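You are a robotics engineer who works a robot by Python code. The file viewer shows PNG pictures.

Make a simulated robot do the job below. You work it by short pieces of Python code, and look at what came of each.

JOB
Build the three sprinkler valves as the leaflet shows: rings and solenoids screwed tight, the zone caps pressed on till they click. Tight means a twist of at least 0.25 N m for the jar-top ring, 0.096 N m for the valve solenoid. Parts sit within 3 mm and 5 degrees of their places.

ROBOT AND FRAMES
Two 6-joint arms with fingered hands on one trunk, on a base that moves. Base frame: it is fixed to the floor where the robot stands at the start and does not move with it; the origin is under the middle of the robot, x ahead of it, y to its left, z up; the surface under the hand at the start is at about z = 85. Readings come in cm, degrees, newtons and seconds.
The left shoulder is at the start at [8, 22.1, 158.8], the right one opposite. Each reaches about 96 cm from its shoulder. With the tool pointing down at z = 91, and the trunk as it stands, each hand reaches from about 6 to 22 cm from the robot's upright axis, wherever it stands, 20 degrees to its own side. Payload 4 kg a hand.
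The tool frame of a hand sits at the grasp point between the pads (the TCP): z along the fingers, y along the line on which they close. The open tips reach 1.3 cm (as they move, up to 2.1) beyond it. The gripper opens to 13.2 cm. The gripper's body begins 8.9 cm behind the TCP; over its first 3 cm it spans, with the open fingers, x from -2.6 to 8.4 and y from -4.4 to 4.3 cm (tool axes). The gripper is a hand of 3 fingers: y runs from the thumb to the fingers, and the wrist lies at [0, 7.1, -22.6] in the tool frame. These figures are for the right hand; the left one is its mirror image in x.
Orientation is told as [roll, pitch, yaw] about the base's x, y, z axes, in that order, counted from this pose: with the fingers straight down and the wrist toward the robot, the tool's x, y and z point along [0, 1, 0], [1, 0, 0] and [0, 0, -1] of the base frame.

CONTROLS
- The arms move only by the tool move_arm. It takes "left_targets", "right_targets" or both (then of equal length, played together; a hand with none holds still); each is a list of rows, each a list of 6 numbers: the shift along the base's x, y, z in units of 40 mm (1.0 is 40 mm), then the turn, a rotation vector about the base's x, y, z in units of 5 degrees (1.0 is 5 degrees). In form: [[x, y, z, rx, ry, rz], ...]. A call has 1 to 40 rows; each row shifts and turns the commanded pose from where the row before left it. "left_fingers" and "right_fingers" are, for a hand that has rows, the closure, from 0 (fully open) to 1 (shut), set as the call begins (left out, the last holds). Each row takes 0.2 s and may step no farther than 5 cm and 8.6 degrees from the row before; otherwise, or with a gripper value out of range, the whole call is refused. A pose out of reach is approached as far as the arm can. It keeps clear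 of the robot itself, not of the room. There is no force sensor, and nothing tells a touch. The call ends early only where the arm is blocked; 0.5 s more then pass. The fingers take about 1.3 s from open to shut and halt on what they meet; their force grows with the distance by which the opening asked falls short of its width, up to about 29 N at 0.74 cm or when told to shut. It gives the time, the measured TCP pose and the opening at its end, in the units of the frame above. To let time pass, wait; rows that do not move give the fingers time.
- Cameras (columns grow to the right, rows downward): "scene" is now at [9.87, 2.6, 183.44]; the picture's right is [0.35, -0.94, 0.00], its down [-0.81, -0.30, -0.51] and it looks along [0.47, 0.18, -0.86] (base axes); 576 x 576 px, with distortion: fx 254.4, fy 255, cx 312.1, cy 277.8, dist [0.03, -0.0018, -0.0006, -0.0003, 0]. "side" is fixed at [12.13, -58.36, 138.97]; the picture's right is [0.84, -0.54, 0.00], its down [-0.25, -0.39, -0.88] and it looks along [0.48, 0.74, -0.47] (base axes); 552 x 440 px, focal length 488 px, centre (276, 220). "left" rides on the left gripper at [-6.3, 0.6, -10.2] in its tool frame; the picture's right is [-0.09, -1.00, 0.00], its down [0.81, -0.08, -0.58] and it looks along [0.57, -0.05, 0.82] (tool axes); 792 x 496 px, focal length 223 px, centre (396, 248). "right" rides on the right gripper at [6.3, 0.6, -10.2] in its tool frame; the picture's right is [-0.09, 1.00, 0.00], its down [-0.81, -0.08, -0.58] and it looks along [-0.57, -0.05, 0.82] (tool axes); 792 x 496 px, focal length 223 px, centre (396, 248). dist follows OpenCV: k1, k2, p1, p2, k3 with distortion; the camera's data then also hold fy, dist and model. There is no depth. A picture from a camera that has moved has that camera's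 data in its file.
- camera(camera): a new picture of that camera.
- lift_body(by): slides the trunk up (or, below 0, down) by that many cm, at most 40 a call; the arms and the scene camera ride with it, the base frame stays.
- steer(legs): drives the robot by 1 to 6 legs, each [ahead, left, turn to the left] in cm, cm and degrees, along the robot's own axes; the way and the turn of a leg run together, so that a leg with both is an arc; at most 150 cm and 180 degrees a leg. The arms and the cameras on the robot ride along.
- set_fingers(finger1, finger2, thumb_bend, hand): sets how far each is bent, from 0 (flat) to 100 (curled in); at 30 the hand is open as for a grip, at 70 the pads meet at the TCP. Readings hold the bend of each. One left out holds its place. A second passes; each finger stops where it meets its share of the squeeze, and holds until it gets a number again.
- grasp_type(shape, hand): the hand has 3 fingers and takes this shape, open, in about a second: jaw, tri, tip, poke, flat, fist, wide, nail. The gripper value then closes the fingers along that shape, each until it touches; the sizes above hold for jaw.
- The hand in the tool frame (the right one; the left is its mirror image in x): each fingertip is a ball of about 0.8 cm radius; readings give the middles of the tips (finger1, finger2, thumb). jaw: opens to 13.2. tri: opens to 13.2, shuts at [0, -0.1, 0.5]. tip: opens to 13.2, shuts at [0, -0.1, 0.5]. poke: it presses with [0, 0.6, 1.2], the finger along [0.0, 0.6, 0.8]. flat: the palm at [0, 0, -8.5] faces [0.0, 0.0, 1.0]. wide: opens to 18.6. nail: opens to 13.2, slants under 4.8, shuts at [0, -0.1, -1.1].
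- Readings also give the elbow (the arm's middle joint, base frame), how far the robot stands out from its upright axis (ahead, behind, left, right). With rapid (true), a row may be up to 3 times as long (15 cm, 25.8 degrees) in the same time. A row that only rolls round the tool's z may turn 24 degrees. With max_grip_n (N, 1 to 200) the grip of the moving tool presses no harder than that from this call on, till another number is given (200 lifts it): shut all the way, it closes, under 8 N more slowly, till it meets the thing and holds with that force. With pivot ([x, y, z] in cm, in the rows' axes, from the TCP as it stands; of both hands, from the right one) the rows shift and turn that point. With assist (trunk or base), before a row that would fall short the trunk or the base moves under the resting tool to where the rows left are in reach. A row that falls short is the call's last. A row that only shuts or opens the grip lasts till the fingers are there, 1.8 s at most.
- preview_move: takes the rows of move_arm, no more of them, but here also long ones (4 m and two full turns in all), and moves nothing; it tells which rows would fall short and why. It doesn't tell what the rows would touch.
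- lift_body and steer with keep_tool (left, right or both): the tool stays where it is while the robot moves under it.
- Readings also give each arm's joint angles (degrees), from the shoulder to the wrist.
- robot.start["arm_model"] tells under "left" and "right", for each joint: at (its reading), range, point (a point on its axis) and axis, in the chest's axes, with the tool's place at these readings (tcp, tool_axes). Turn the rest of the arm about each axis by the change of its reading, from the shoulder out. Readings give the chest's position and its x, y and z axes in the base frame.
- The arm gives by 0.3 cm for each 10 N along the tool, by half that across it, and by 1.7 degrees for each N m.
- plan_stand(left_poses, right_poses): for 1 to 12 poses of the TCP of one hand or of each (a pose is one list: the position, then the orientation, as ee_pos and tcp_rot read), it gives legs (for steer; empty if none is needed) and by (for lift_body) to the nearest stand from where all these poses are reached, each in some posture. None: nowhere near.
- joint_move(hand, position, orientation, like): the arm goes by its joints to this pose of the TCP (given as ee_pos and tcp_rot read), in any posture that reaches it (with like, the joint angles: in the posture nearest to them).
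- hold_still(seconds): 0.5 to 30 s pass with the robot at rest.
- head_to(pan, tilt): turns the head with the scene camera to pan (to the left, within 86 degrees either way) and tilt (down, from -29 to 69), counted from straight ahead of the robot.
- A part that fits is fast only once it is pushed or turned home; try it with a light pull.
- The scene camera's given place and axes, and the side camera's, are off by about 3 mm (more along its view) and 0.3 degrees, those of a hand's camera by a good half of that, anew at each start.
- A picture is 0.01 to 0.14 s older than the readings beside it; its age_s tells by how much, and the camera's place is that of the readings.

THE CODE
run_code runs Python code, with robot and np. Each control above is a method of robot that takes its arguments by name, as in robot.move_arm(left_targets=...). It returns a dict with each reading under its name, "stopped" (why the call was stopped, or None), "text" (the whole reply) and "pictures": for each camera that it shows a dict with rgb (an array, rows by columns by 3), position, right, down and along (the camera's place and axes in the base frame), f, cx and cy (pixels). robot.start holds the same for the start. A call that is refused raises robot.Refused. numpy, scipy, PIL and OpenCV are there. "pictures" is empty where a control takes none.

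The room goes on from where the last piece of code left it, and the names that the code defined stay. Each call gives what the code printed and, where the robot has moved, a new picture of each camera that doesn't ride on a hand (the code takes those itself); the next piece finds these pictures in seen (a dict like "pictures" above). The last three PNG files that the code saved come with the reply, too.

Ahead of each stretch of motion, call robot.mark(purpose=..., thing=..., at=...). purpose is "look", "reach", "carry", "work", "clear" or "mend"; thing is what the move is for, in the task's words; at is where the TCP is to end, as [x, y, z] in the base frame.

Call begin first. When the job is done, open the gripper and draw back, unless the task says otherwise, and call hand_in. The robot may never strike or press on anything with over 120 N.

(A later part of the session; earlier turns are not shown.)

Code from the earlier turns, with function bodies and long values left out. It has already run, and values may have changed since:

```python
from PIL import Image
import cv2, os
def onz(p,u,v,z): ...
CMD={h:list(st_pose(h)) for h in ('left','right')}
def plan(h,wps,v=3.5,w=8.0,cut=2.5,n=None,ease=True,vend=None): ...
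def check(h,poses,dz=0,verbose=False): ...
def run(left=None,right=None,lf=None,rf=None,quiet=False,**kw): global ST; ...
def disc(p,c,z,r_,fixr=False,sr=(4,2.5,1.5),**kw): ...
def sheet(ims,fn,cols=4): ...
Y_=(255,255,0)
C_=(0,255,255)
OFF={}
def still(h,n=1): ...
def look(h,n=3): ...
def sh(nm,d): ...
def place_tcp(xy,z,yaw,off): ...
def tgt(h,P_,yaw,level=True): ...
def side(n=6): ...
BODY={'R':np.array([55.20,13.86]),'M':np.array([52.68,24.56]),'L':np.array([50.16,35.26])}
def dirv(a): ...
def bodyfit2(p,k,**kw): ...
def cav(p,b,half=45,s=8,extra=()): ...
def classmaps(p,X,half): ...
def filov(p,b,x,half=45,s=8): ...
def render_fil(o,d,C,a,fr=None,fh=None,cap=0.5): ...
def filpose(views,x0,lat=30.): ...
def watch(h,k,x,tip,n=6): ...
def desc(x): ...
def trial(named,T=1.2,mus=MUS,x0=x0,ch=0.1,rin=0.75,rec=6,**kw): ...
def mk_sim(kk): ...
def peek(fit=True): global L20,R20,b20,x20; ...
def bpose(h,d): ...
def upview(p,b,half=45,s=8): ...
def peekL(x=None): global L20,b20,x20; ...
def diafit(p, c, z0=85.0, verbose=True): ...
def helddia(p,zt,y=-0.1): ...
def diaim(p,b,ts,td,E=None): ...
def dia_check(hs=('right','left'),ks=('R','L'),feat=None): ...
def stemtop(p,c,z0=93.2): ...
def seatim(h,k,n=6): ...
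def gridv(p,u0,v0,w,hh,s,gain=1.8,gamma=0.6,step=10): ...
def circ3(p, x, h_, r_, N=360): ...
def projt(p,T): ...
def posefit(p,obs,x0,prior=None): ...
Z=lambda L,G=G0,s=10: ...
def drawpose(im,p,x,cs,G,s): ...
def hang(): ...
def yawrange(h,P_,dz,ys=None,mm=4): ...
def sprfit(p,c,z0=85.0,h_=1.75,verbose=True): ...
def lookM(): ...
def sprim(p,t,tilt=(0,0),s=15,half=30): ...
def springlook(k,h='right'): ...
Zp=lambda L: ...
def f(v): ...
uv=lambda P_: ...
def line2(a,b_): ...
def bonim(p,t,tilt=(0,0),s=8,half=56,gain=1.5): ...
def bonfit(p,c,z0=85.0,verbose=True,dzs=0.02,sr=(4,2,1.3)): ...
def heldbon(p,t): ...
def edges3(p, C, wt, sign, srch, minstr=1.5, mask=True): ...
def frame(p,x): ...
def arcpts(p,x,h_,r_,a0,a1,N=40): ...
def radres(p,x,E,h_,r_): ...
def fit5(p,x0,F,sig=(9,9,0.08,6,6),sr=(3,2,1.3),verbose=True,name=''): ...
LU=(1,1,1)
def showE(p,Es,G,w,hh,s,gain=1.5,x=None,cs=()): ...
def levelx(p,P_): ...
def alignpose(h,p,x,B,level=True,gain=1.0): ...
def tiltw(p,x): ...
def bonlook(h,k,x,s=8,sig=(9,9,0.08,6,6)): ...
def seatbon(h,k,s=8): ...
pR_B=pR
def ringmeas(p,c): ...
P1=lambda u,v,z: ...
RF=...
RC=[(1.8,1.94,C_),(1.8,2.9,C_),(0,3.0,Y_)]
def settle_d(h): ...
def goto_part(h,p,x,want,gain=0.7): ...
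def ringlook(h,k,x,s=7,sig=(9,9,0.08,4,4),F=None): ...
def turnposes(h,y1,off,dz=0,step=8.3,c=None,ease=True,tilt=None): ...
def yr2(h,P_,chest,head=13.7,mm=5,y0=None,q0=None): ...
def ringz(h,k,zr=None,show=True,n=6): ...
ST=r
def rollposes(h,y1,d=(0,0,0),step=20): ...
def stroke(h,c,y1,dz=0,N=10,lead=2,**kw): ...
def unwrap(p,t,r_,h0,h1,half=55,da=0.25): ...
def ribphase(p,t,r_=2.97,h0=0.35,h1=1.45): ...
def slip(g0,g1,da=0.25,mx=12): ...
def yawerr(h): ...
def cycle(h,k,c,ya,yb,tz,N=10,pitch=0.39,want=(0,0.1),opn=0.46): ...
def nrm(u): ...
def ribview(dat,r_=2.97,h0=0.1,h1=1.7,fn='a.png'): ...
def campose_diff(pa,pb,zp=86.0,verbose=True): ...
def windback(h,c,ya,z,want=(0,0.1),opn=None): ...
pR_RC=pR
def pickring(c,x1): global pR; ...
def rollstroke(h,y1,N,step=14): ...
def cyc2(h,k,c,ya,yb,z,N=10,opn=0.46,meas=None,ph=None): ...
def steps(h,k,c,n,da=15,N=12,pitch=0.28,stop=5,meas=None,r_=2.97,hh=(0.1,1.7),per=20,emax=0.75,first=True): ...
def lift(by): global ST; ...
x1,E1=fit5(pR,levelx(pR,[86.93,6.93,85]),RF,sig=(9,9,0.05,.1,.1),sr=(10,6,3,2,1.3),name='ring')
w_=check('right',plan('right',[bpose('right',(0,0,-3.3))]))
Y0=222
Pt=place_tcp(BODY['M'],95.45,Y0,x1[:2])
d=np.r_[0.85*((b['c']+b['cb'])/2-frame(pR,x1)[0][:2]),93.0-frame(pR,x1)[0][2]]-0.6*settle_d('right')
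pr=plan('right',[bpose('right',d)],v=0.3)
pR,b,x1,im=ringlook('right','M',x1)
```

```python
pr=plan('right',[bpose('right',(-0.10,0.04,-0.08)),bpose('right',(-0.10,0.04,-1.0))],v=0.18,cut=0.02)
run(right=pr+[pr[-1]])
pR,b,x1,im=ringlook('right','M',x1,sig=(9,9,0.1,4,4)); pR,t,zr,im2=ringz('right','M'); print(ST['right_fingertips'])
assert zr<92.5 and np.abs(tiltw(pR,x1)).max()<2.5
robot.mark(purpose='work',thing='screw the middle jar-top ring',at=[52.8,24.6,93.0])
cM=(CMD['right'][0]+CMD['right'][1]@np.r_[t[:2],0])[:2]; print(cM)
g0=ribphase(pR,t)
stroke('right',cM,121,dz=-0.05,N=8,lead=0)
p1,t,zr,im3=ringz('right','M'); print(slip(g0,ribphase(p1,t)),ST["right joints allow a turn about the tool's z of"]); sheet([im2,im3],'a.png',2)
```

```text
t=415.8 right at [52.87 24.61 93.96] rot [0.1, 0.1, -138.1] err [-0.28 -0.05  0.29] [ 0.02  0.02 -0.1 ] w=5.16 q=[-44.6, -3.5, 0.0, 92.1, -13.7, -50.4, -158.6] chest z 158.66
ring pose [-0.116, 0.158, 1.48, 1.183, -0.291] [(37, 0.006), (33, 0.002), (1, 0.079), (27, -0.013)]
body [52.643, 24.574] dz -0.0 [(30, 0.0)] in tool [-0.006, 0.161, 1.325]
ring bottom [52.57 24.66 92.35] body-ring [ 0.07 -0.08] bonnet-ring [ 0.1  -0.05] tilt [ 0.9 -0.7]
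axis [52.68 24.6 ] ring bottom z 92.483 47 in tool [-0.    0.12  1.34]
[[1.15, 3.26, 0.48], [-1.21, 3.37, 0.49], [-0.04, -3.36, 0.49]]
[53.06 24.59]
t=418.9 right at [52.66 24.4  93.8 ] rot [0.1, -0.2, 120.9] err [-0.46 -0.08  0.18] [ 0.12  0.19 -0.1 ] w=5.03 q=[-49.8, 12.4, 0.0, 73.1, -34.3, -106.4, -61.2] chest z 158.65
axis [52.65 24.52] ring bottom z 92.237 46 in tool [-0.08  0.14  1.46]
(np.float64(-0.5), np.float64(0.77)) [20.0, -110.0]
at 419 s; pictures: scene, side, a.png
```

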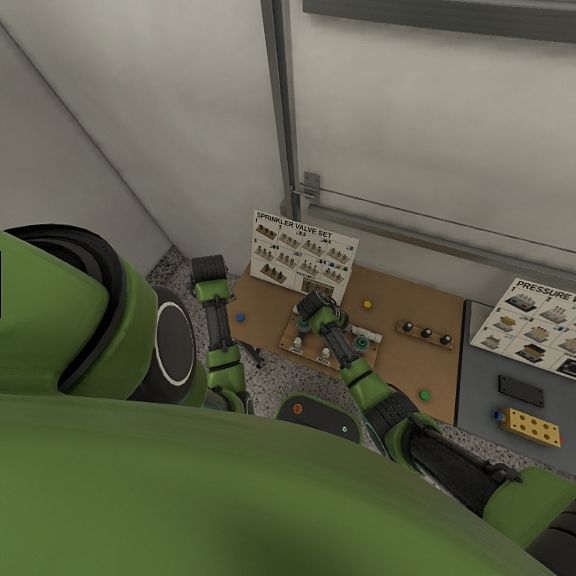

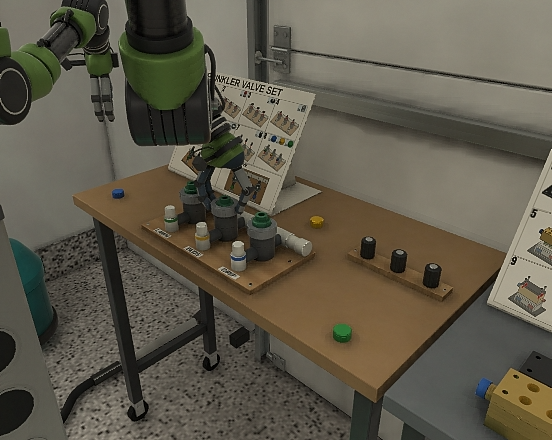

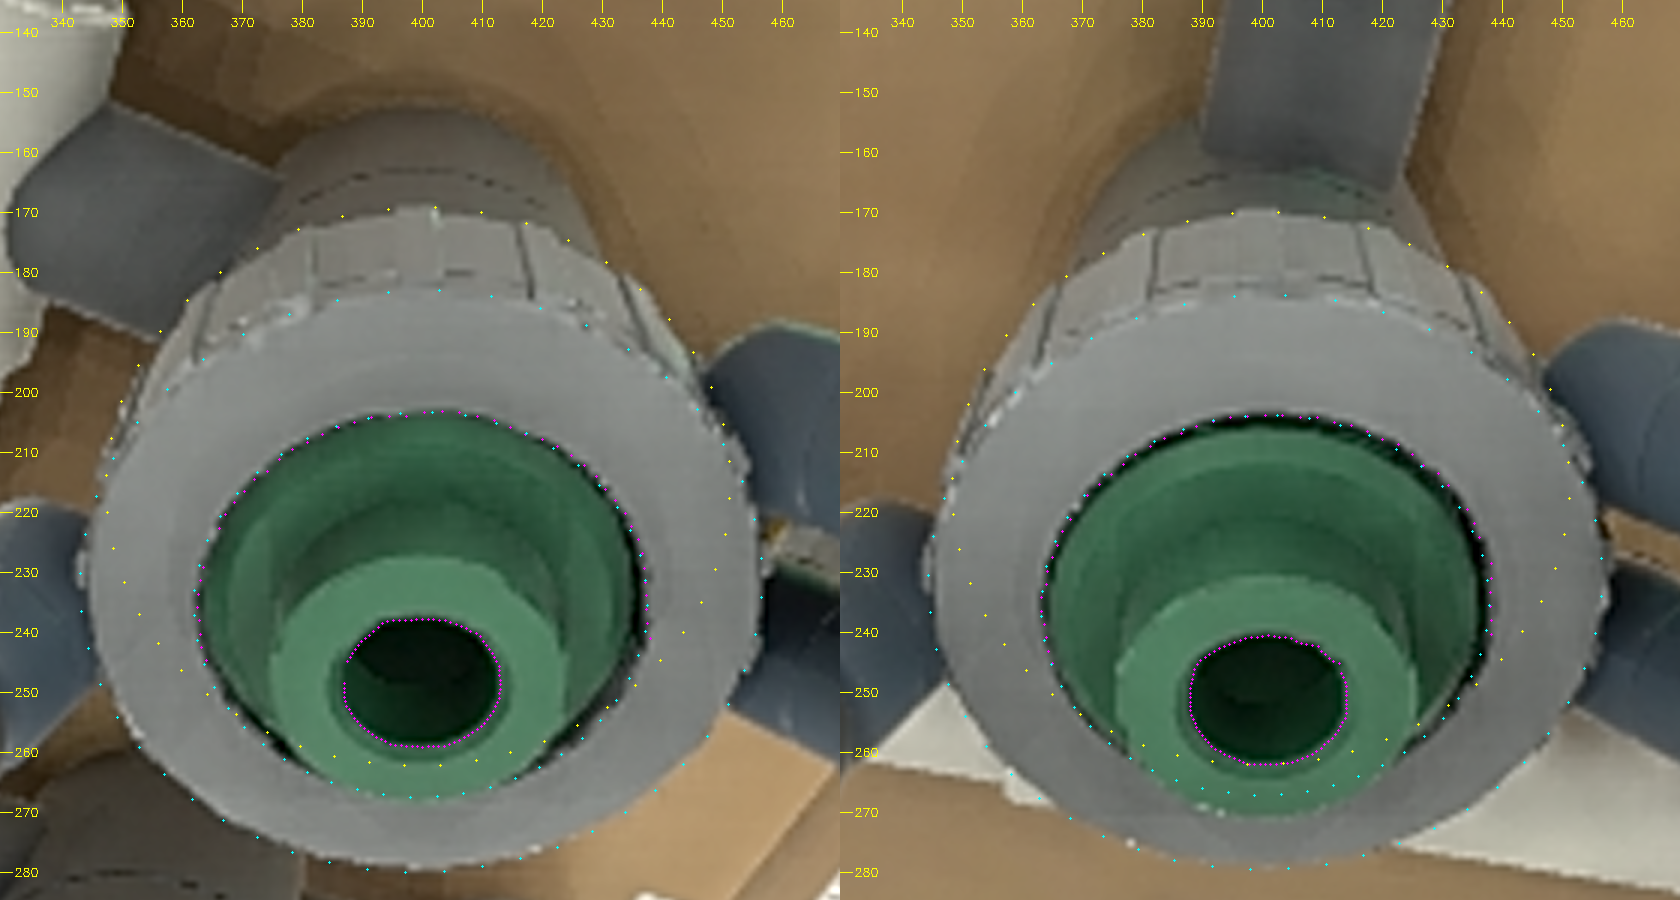

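```python
cM=np.array([53.0,24.6]); turned=101; ims=[]
for i in range(9):
    t,zr,s_,im,dat=cyc2('right','M',cM,224,119,max(93.05,92.33-0.275*(turned+50)/360+1.45)); ims+=im; turned+=105
    if abs(s_[0])>4 or yawerr('right')>0.55: break
print(turned)
sheet([cv2.resize(i_,None,fx=0.5,fy=0.5,interpolation=cv2.INTER_AREA) for i_ in ims[-4:]],'a.png',min(4,len(ims)))
```

```text
axis [52.72 24.6 ] ring bottom z 92.406 46 in tool [-0.03 -0.1   1.29]
axis [52.87 24.52] ring bottom z 92.113 47 in tool [-0.13 -0.07  1.41]
== t=425.2 z 92.406 -> 92.113; slip (np.float64(-1.5), np.float64(0.57)); yaw err -0.3; w 5.03 q [-49.8, 12.8, 0.0, 72.3, -33.5, -107.2, -59.1]
axis [52.67 24.48] ring bottom z 92.322 50 in tool [ 0.07 -0.15  1.18]
axis [52.73 24.56] ring bottom z 92.085 48 in tool [-0.05 -0.02  1.23]
== t=432.0 z 92.322 -> 92.085; slip (np.float64(-1.0), np.float64(0.72)); yaw err -0.4; w 5.08 q [-49.7, 12.9, 0.0, 71.9, -33.3, -107.1, -59.0]
axis [52.68 24.6 ] ring bottom z 92.176 46 in tool [-0.03  0.04  1.32]
axis [52.72 24.61] ring bottom z 91.949 44 in tool [-0.06  0.05  1.37]
== t=438.9 z 92.176 -> 91.949; slip (np.float64(-0.5), np.float64(0.48)); yaw err -0.2; w 5.03 q [-49.6, 13.1, 0.0, 71.5, -33.3, -106.9, -59.2]
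axis [52.71 24.52] ring bottom z 92.126 49 in tool [-0.04 -0.07  1.33]
axis [52.81 24.59] ring bottom z 91.815 41 in tool [-0.14  0.01  1.56]
== t=447.0 z 92.126 -> 91.815; slip (np.float64(0.0), np.float64(0.57)); yaw err 0.0; w 5.0 q [-49.7, 12.9, 0.0, 71.8, -33.4, -106.8, -59.3]
axis [52.79 24.56] ring bottom z 92.077 50 in tool [-0.03 -0.04  1.23]
axis [52.87 24.58] ring bottom z 91.808 44 in tool [-0.06 -0.02  1.33]
== t=454.2 z 92.077 -> 91.808; slip (np.float64(-0.25), np.float64(0.63)); yaw err 0.1; w 5.08 q [-49.9, 12.9, 0.0, 71.5, -33.6, -106.5, -59.0]
axis [52.79 24.46] ring bottom z 91.956 45 in tool [-0.01 -0.06  1.29]
axis [52.73 24.58] ring bottom z 91.799 49 in tool [-0.05 -0.05  1.19]
== t=460.5 z 91.956 -> 91.799; slip (np.float64(-1.75), np.float64(0.75)); yaw err -0.1; w 5.03 q [-49.8, 12.9, 0.0, 71.4, -33.3, -106.5, -58.7]
axis [52.78 24.49] ring bottom z 91.908 50 in tool [-0.08 -0.06  1.23]
axis [52.79 24.62] ring bottom z 91.57 41 in tool [-0.24 -0.    1.47]
== t=466.7 z 91.908 -> 91.570; slip (np.float64(-3.0), np.float64(0.64)); yaw err -0.0; w 4.97 q [-49.9, 12.9, 0.0, 71.3, -33.5, -106.3, -58.6]
axis [52.65 24.61] ring bottom z 91.818 48 in tool [ 0.01 -0.05  1.18]
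axis [52.87 24.53] ring bottom z 91.475 39 in tool [-0.13  0.04  1.44]
== t=473.3 z 91.818 -> 91.475; slip (np.float64(0.0), np.float64(0.84)); yaw err 0.0; w 4.97 q [-49.8, 13.0, 0.0, 70.8, -33.4, -106.0, -58.7]
axis [52.62 24.56] ring bottom z 91.661 43 in tool [-0.06  0.01  1.29]
axis [52.83 24.55] ring bottom z 91.355 36 in tool [-0.17  0.03  1.57]
== t=479.7 z 91.661 -> 91.355; slip (np.float64(-0.75), np.float64(0.67)); yaw err -0.2; w 5.05 q [-49.8, 12.9, 0.0, 71.0, -33.3, -106.2, -58.4]
1046
at 480 s; pictures: scene, side, a.png
```

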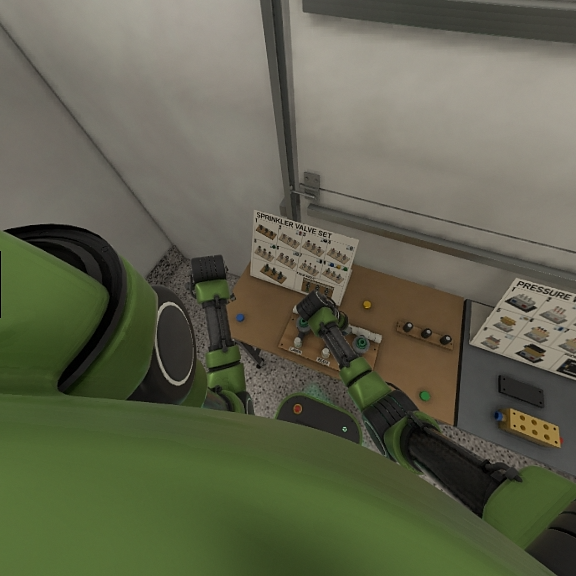

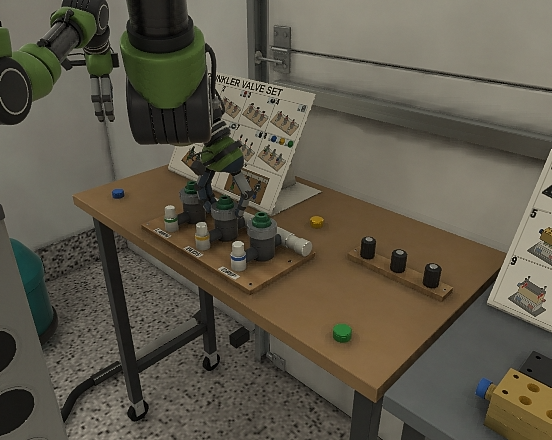

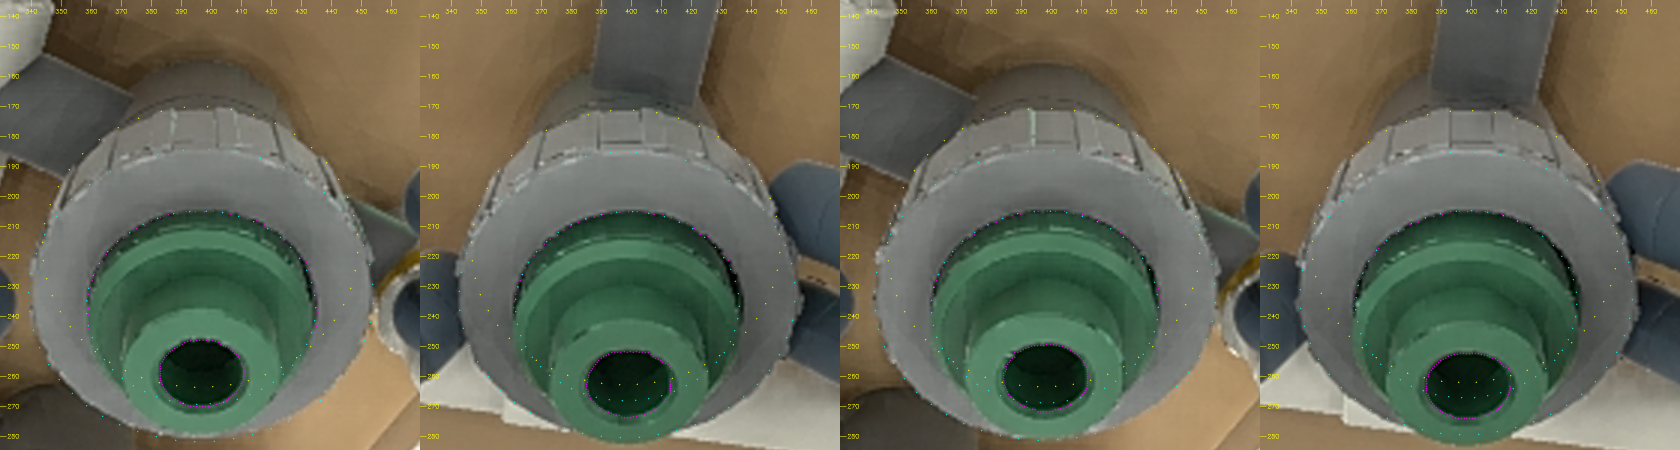

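```python
windback('right',cM,222,93.05,opn=0.46)
p0,t0,z0,_=ringz('right','M'); g0=ribphase(p0,t0)
stroke('right',cM,187,dz=-0.02,N=16,lead=1,quiet=True)
p1,t1,z1,_=ringz('right','M'); s_=slip(g0,ribphase(p1,t1)); print(s_,yawerr('right'))
if abs(s_[0])<3.5 and yawerr('right')<0.5: p1,t1=steps('right','M',cM,4,da=14,N=16,first=False)
```

```text
axis [52.78 24.6 ] ring bottom z 91.617 47 in tool [-0.01 -0.04  1.43]
axis [52.62 24.57] ring bottom z 91.525 38 in tool [-0.06 -0.    1.45]
(np.float64(0.25), np.float64(0.83)) -0.0
axis [52.62 24.57] ring bottom z 91.525 38 in tool [-0.06 -0.    1.45]
axis [52.82 24.56] ring bottom z 91.461 40 in tool [-0.1  -0.01  1.55]
-- yaw 173 slip (np.float64(-0.25), np.float64(0.89)) total lag -0.25 yaw err 0.0 w 4.92
axis [52.68 24.52] ring bottom z 91.518 41 in tool [-0.    0.05  1.35]
-- yaw 159 slip (np.float64(-1.0), np.float64(0.71)) total lag -1.25 yaw err 0.3 w 4.9
axis [52.56 24.47] ring bottom z 91.464 40 in tool [0.06 0.07 1.46]
-- yaw 145 slip (np.float64(-4.75), np.float64(0.84)) total lag -6.0 yaw err 1.1 w 4.9
at 488 s; pictures: scene, side, a.png
```

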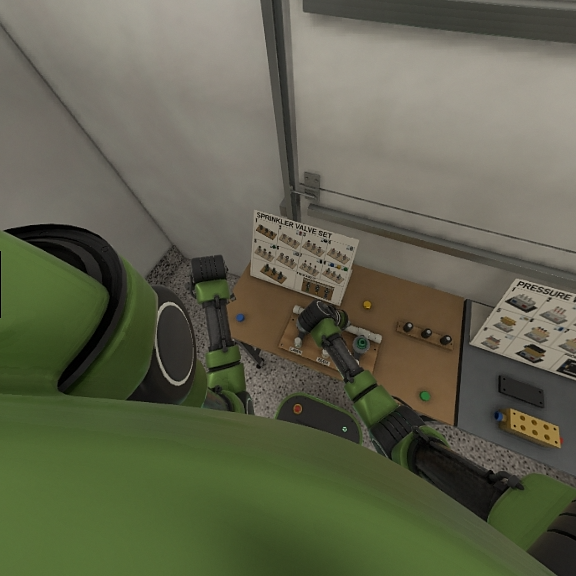

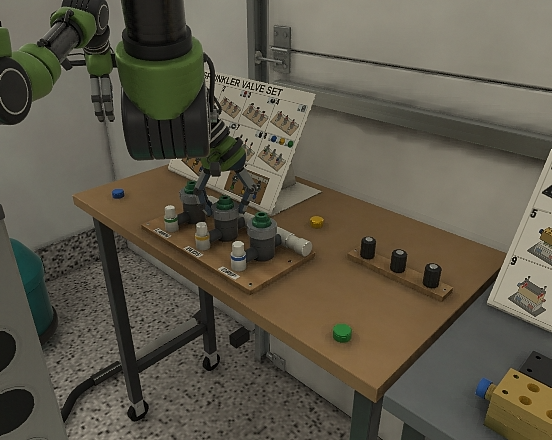

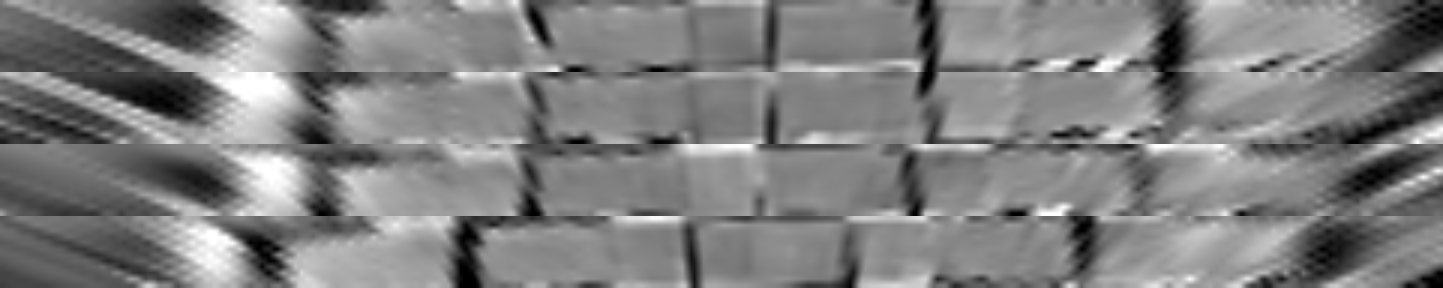

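```python
robot.mark(purpose='clear',thing='middle jar-top ring',at=[52.8,24.6,98.5])
pa=look('right',6)
run(right=still('right',2),rf=0.43)
pb=look('right',6); v=campose_diff(pa,pb); print('torque ~',round(-v[2]/1.7,2))
SOL=[(72.93,2.14),(74.55,-4.64),(76.16,-11.43)]
for c in SOL:
    for z in (89.9,90.05,90.2):
        d=disc(pR_B,c,z,0.85,sign=-1,sr=(10,5,2,1.3)); d2=disc(pR_RC,c,z,0.85,sign=-1,sr=(4,2,1.3))
        print(z,d['c'].round(2),round(d['r'],3),d['n'],'|',None if d2 is None else (d2['c'].round(2),round(d2['r'],2),d2['n']))
sheet([gridv(pR_B,460,5,210,210,5,gain=2.2,gamma=0.7)],'a.png',1)
# leaflet's part picture of the solenoid
best=[(n_,p_) for n_,p_ in globals().items() if isinstance(p_,dict) and 'fl' in p_ and p_.get('hand') in('left','right')]
print([n_ for n_,_ in best])
```

```text
t=489.7 right at [52.63 24.39 93.12] rot [0.1, -0.2, 145.0] err [-0.45 -0.15  0.12] [0.03 0.22 0.  ] w=7.49 q=[-51.3, 8.0, 0.0, 77.6, -39.2, -93.0, -79.7] chest z 158.75
hand turned [-0.15  0.09 -1.12] moved [-0.13 -0.18 -0.02] 396 pts, med res 0.068
torque ~ 0.66
89.9 [72.7   2.35] 0.691 66 | (array([73.05,  2.39]), np.float64(0.7), 66)
90.05 [72.81  2.12] 0.682 67 | (array([72.86,  2.11]), np.float64(0.69), 66)
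90.2 [72.92  1.88] 0.672 67 | (array([72.67,  1.83]), np.float64(0.68), 66)
89.9 [74.37 -4.57] 0.709 69 | (array([74.68, -4.54]), np.float64(0.73), 69)
90.05 [74.47 -4.71] 0.699 69 | (array([74.46, -4.71]), np.float64(0.72), 71)
90.2 [74.56 -4.85] 0.689 69 | (array([74.25, -4.89]), np.float64(0.71), 72)
89.9 [ 76.   -11.46] 0.686 71 | (array([ 78.83, -11.04]), np.float64(3.35), 12)
90.05 [ 76.07 -11.5 ] 0.677 71 | None
90.2 [ 76.14 -11.55] 0.668 71 | (array([ 78.25, -11.22]), np.float64(3.23), 13)
['p', 'L0', 'R0', 'R1', 'R2', 'L2', 'cR2', 'cL2', 'cR1', 'cR0', 'R3', 'L3', 'R4', 'L4', 'R5', 'R6', 'L6', 'L7', 'R7', 'p0', 'R8', 'L8', 'R9', 'R10', 'R11', 'R12', 'R13', 'R14', 'L14', 'R15', 'L15', 'R16', 'L16', 'R17', 'L17', 'L18', 'R18', 'R19', 'L19', 'R20', 'L20', 'Rq', 'R21', 'L21', 'R22', 'L22', 'R23', 'L23', 'pR', 'pL', 'pH', 'pR_C', 'pR_A', 'pR_B', 'pR_M', 'pR_RA', 'p1', 'pa', 'pb', 'p_', 'pR_RC', 'pR_RB']
at 490 s; pictures: scene, side, a.png
```

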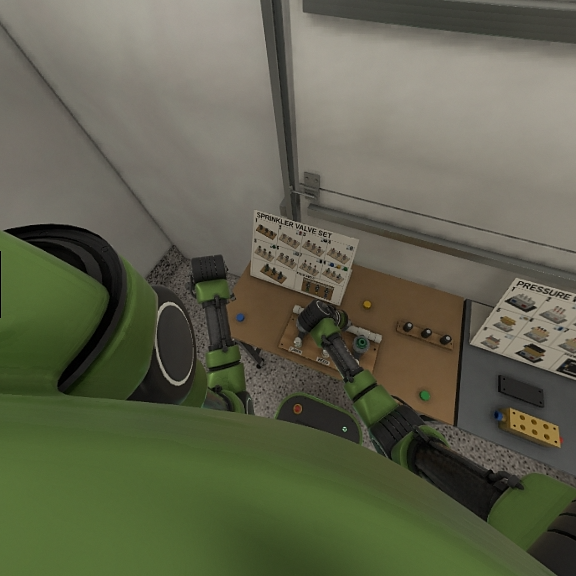

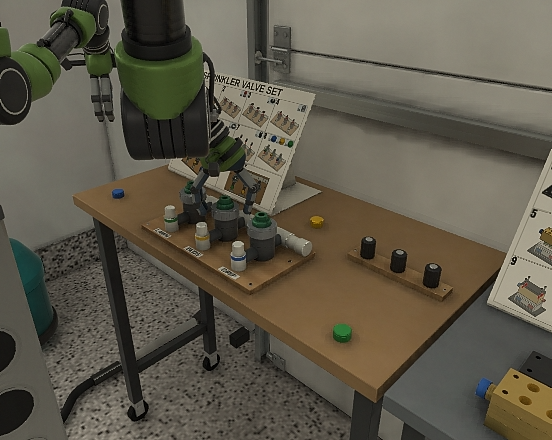

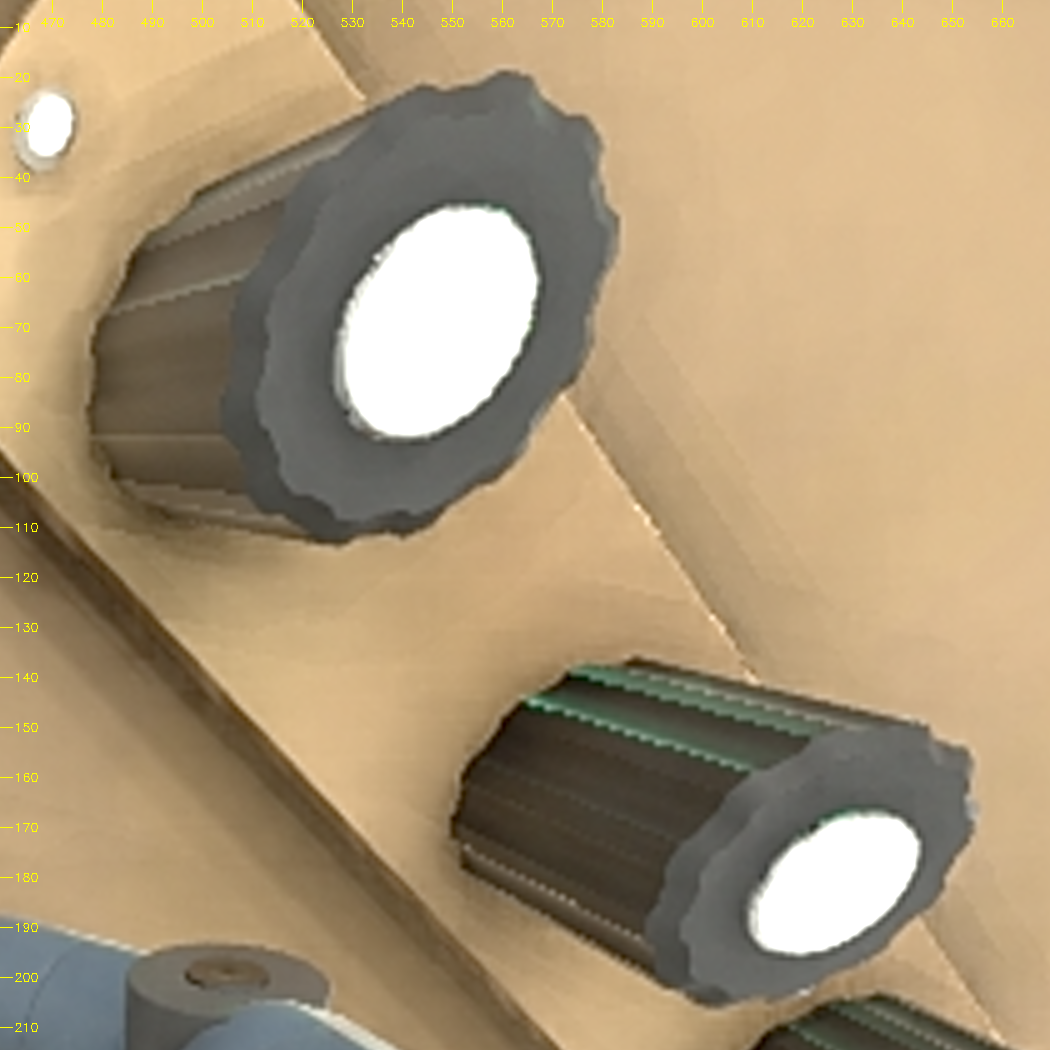

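```python
SOL=[(72.83,2.12),(74.47,-4.71),(76.07,-11.5)]
print([ (z,round(float(np.linalg.norm(onz(pR_B,549.8,170,z)[:2]-SOL[1])),2),round(float(np.linalg.norm(onz(pR_B,477.6,88,z)[:2]-SOL[2])),2)) for z in (85.9,86.1,86.3,86.5)])
robot.mark(purpose='reach',thing='valve solenoid',at=[72.8,2.1,88.2])
pr=plan('right',[bpose('right',(0,0,5.2)),tgt('right',(63,15,98.3),160),tgt('right',(72.3,2.7,95),175),tgt('right',(72.83,2.12,92.2),175)],v=3.5,cut=1.8)
print(len(pr),check('right',pr))
run(right=pr[:2]); run(right=pr[2:]+[pr[-1]]*2,rf=0.62) if False else None
```

```text
[(85.9, 1.28, 1.37), (86.1, 1.38, 1.42), (86.3, 1.49, 1.48), (86.5, 1.61, 1.54)]
12 ((np.float64(17.4), 1, array([-50.,   8.,  86., -40., -98., -87.])), array([  -6.,    4.,   81.,  -21.,  -49., -147.]))
t=490.6 right at [53.2  23.9  97.95] rot [0.1, -0.2, 145.7] err [-0.51 -0.08 -0.06] [ 0.03  0.23 -0.2 ] w=7.5 q=[-50.3, 6.7, 0.0, 87.5, -39.8, -98.5, -86.3] chest z 158.75
at 491 s; pictures: scene, side
```

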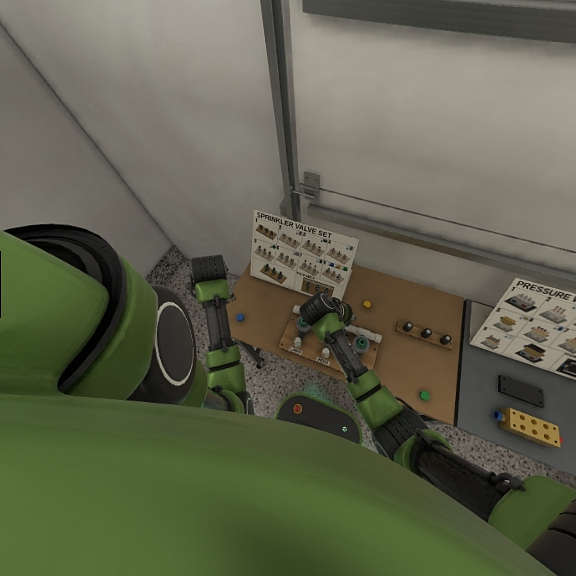

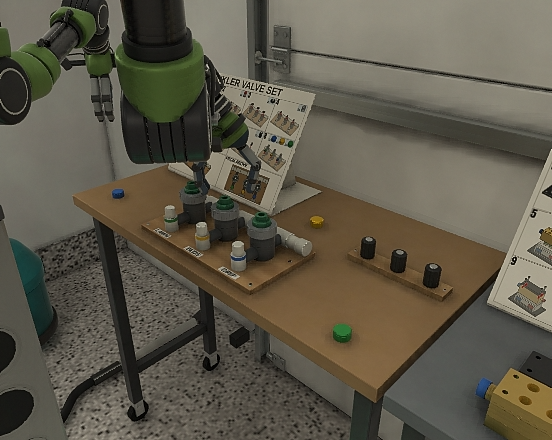

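```python
run(right=pr[2:]+[pr[-1]]*2,rf=0.62)
SH=3.83
SF=[(SH,0.69,-180,176,LU,-1,6),(0.0,1.45,-70,70,(1,0,0),1,1.5),(SH-0.2,1.43,130,230,(1,0,0),1,1.5)]
SC=[(SH,0.69,(255,0,0)),(0,1.45,Y_),(SH-0.2,1.45,C_)]
pR=look('right',8); x1,E1=fit5(pR,levelx(pR,[*SOL[0],86.22]),SF,sig=(9,9,0.05,.1,.1),sr=(10,6,3,2,1.3),name='sol')
sheet([showE(pR,E1,(350,150),100,110,9,x=x1,cs=SC,gain=2)],'a.png',1); Image.fromarray(pR['rgb']).save('b.png')
```

```text
t=493.8 right at [72.98  2.1  92.34] rot [0.2, -0.2, 174.9] err [-0.29 -0.17  0.13] [-0.2   0.41 -0.1 ] w=5.0 q=[-6.0, 2.9, 0.0, 82.6, -20.6, -50.2, -147.1] chest z 158.6
sol pose [0.059, 0.097, 6.108, 0.252, 0.174] [(89, 0.011), (33, -0.017), (13, -0.066)]
at 494 s; pictures: scene, side, a.png, b.png
```

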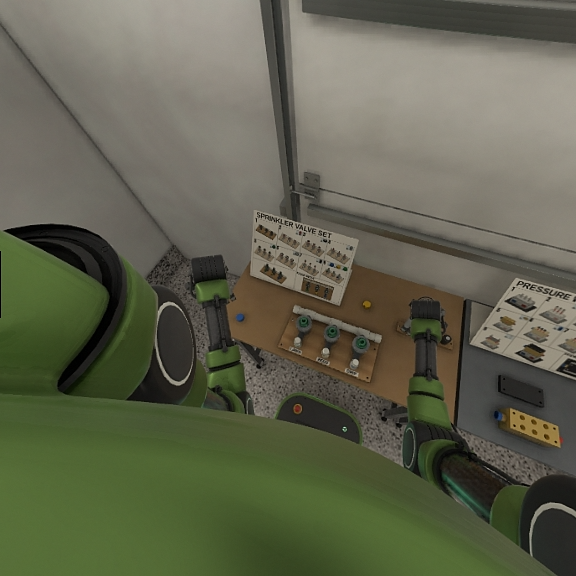

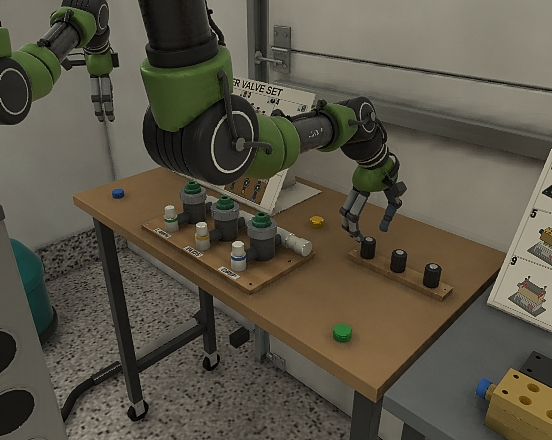

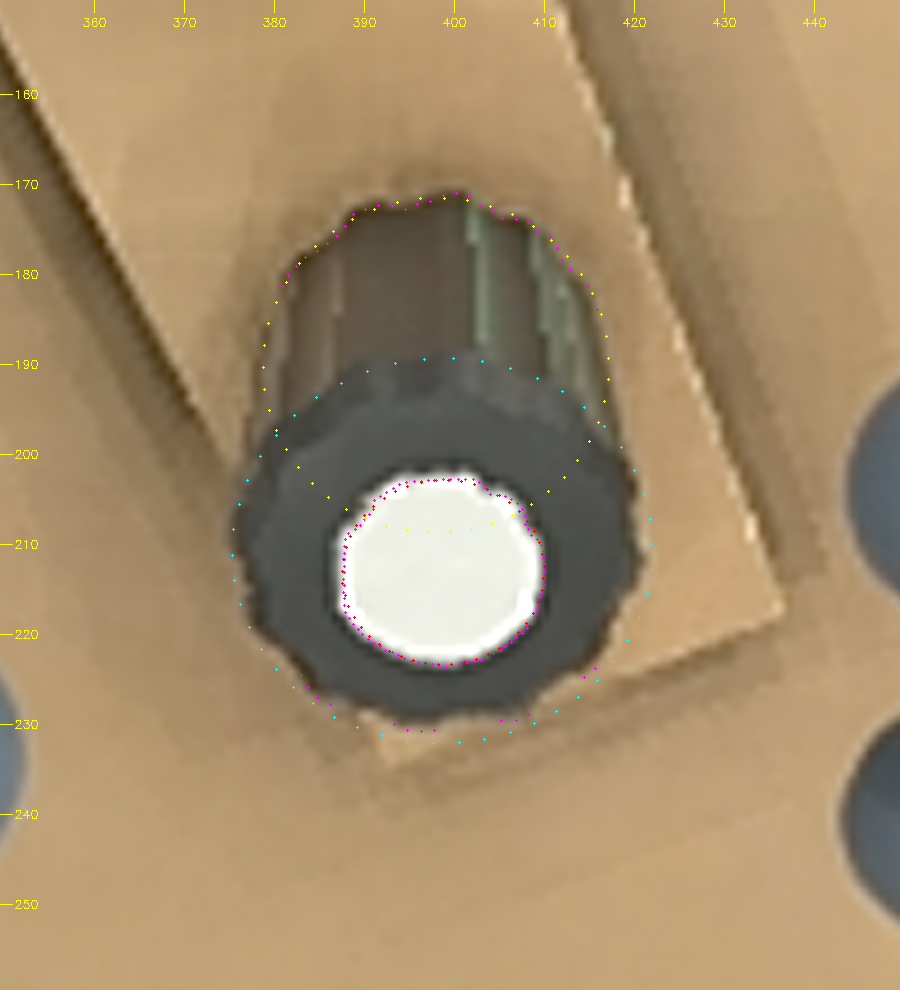

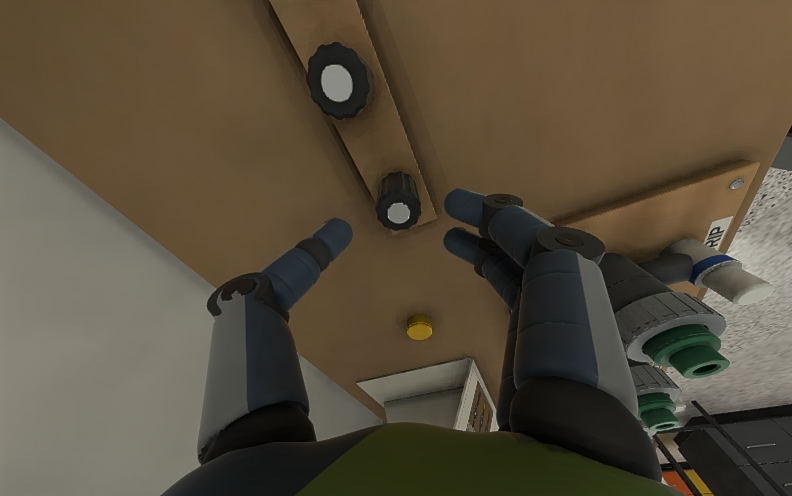

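```python
pR=look('right',6)
x1,E1=fit5(pR,levelx(pR,[*SOL[0],86.22]),SF[:2],sig=(9,9,0.01,.01,.01),name='sol1')
print(frame(pR,x1)[0], pR['tcp'], pR['tipsnow'])
Image.fromarray(gridv(pR,0,0,792,496,2,gain=1.3,gamma=0.8,step=50)).save('a.png')
ps=side(6)
Image.fromarray(gridv(ps,0,0,552,440,2,gain=1.2,gamma=0.8,step=50)).save('b.png')
print(goto_part('right',pR,x1,(0,0.15,2.0)))
```

```text
sol1 pose [0.064, 0.097, 6.083, 0.237, 0.167] [(89, 0.006), (33, -0.014)]
[73.01  2.07 86.22] [73.14  2.15 92.3 ] [[1.17, 3.31, 0.51], [-1.23, 3.29, 0.5], [0.02, -3.35, 0.39]]
[ 0.   -0.12 -4.03]
at 494 s; pictures: a.png, b.png
```

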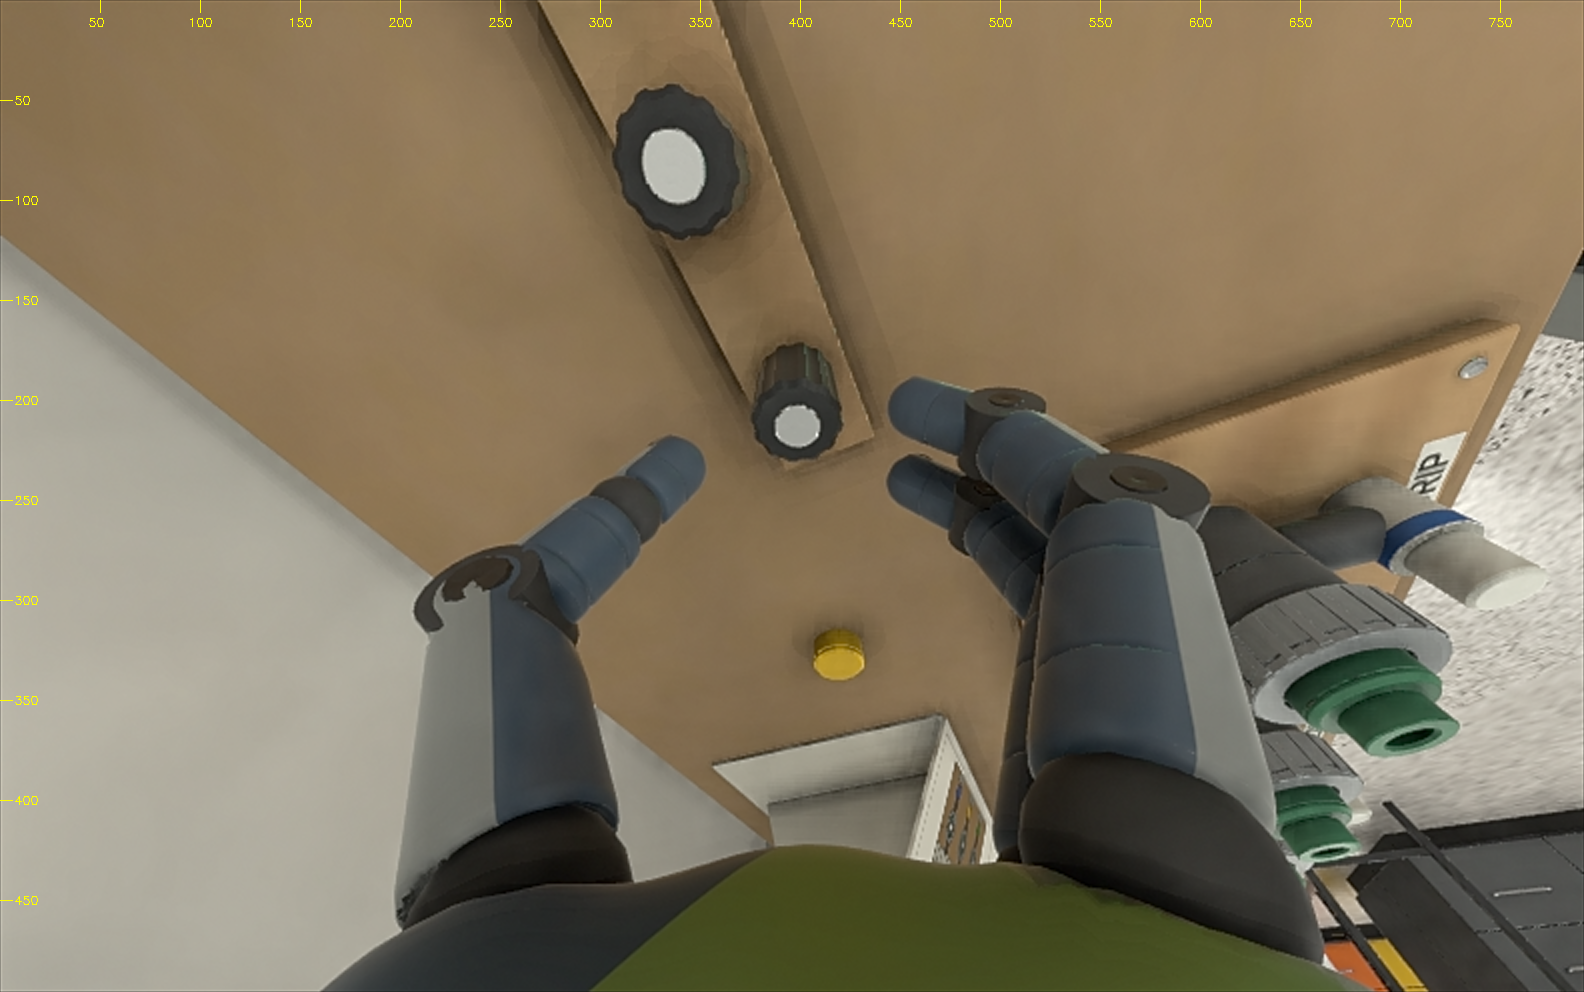

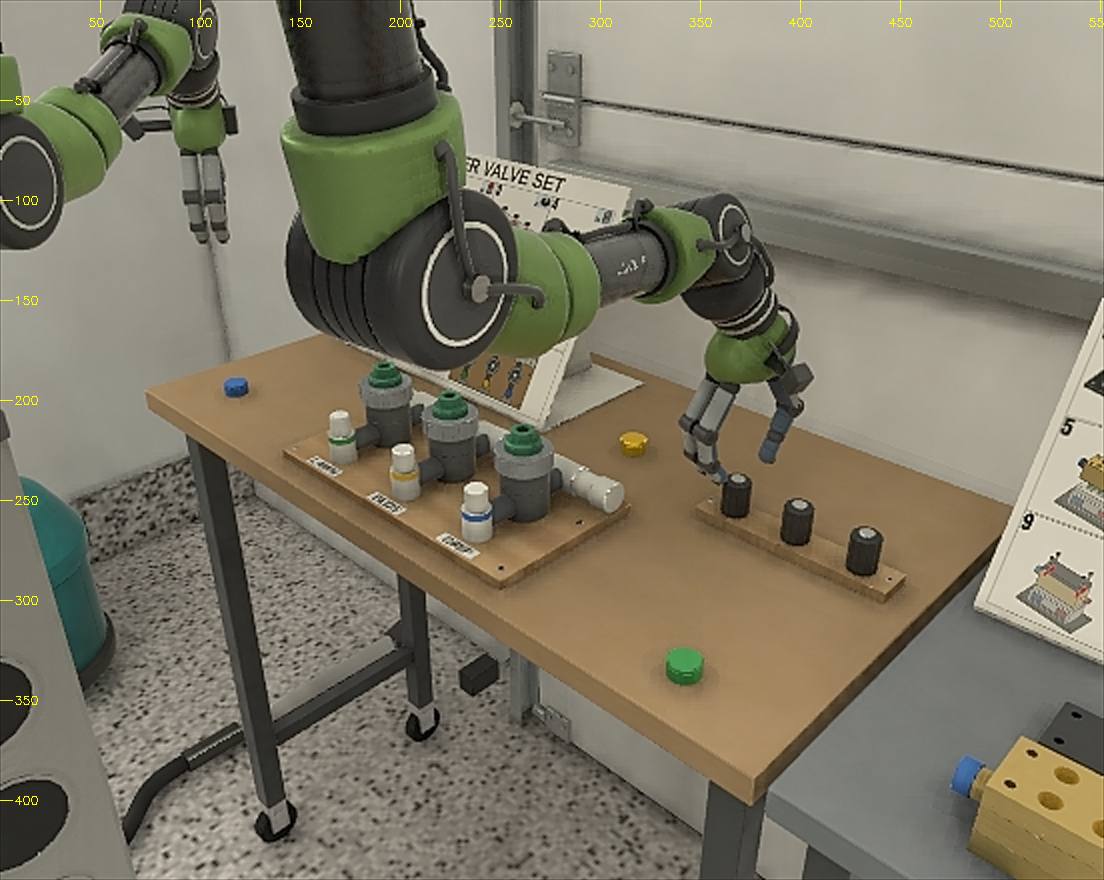

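```python
d=goto_part('right',pR,x1,(0,0.15,2.0))
robot.mark(purpose='reach',thing='valve solenoid',at=(CMD['right'][0]+d).round(1).tolist())
run(right=plan('right',[bpose('right',d)],v=1.6)+[np.array(bpose('right',d))]*1)
pR=look('right',6)
x1,E1=fit5(pR,levelx(pR,[73.01,2.07,86.22]),SF[:2],sig=(9,9,0.01,.01,.01),name='sol1')
print(frame(pR,x1)[0], pR['tcp'], pR['tipsnow'])
Image.fromarray(showE(pR,E1,(310,150),180,180,6,x=x1,cs=SC)).save('a.png')
```

```text
t=495.2 right at [72.88  1.97 88.22] rot [0.2, -0.2, 174.9] err [-0.39 -0.18  0.04] [-0.2   0.41 -0.1 ] w=5.0 q=[-5.8, 4.4, 0.0, 73.8, -23.1, -43.3, -143.6] chest z 158.6
sol1 pose [-0.118, 0.046, 1.972, 0.163, 0.079] [(89, 0.004), (33, -0.017)]
[72.87  2.11 86.22] [72.91  1.99 88.19] [[1.17, 3.31, 0.51], [-1.23, 3.29, 0.5], [0.02, -3.35, 0.39]]
at 495 s; pictures: scene, side, a.png
```

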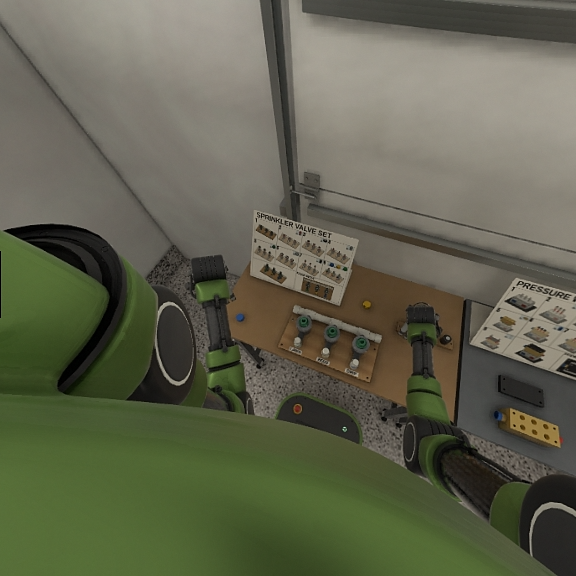

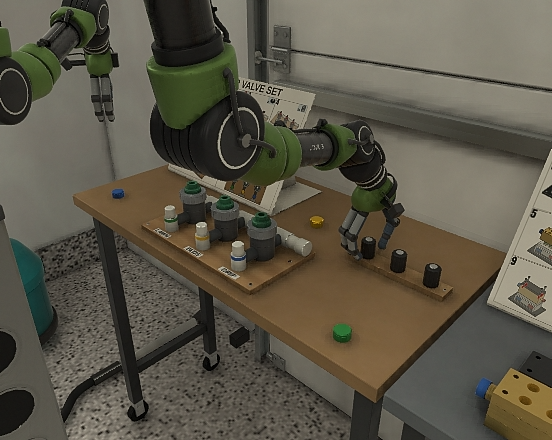

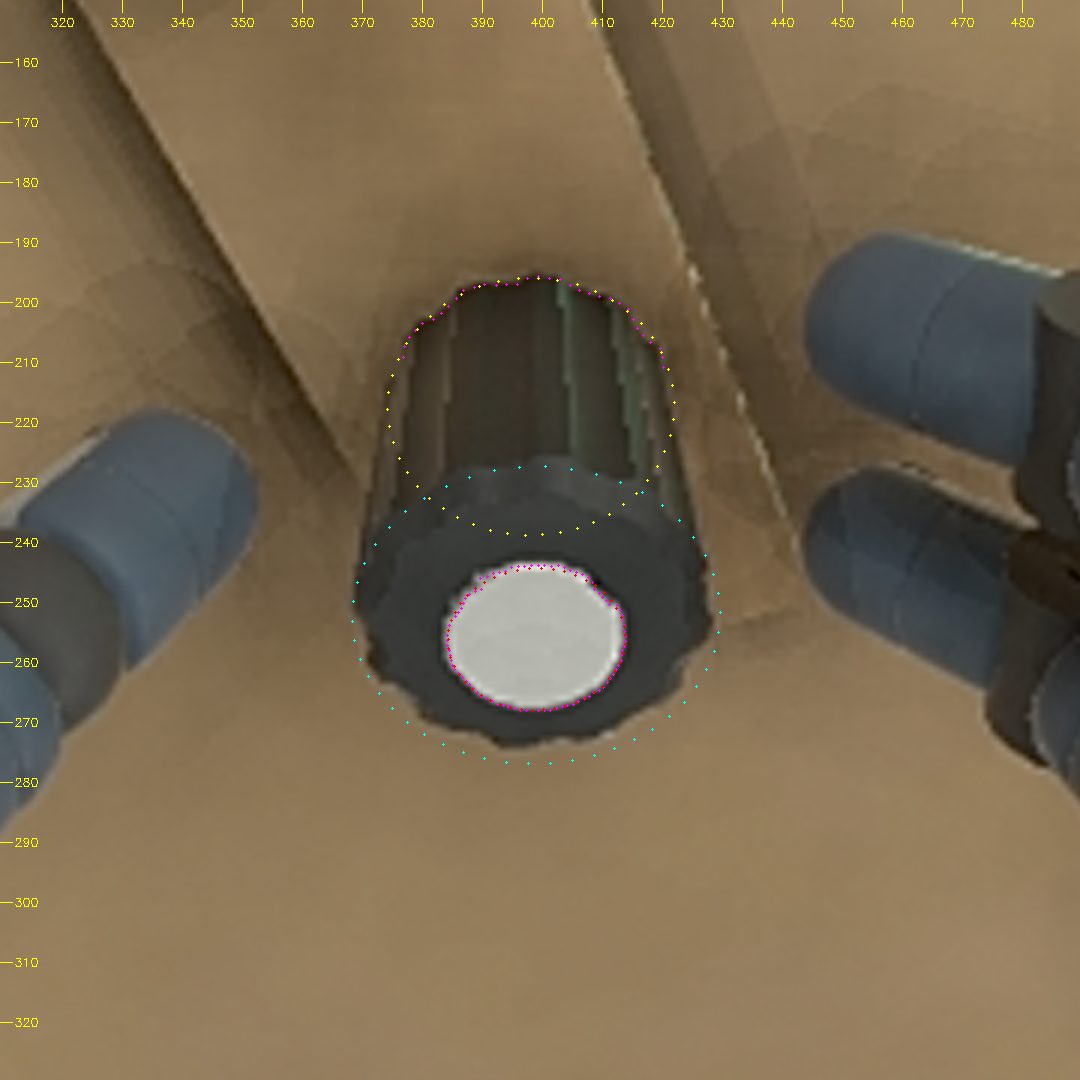

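```python
d=0.8*pR['Rt']@np.array([x1[0],x1[1]-0.17,0]); d[2]=0
run(right=[np.array(bpose('right',d))]*2,rf=0.72)
pR=look('right',4)
x1,E1=fit5(pR,levelx(pR,[72.87,2.11,86.22]),SF[:2],sig=(9,9,0.01,.01,.01),name='sol1')
if abs(x1[0])<0.15 and abs(x1[1]-0.17)<0.15:
    run(right=still('right',1),rf=1.0,max_grip_n=6)
    pR=look('right',6); print(pR['tipsnow'])
    x1,E1=fit5(pR,x1,SF[:2],sig=(9,9,0.02,6,6),name='sol1 gripped'); print(tiltw(pR,x1))
Image.fromarray(showE(pR,E1,(310,150),180,180,6,x=x1,cs=SC)).save('a.png')
```

```text
t=496.1 right at [73.07  2.15 88.26] rot [0.2, -0.2, 174.9] err [-0.31 -0.08  0.08] [-0.2   0.41 -0.1 ] w=3.46 q=[-6.0, 4.7, 0.0, 73.5, -23.2, -43.4, -143.3] chest z 158.6
sol1 pose [0.067, 0.137, 2.031, 0.089, 0.063] [(89, 0.004), (35, -0.019)]
t=497.1 right at [73.06  2.14 88.23] rot [0.2, -0.2, 174.9] err [-0.32 -0.09  0.05] [-0.2   0.41 -0.1 ] w=2.15 q=[-6.0, 4.7, 0.0, 73.5, -23.2, -43.3, -143.3] chest z 158.6
[[1.18, 1.89, 0.51], [-1.19, 1.79, 0.39], [-0.01, -2.07, 0.36]]
sol1 gripped pose [0.016, 0.181, 2.025, 0.875, 0.377] [(71, 0.011), (26, -0.001)]
[-0.4 -0.7]
at 497 s; pictures: scene, side, a.png
```

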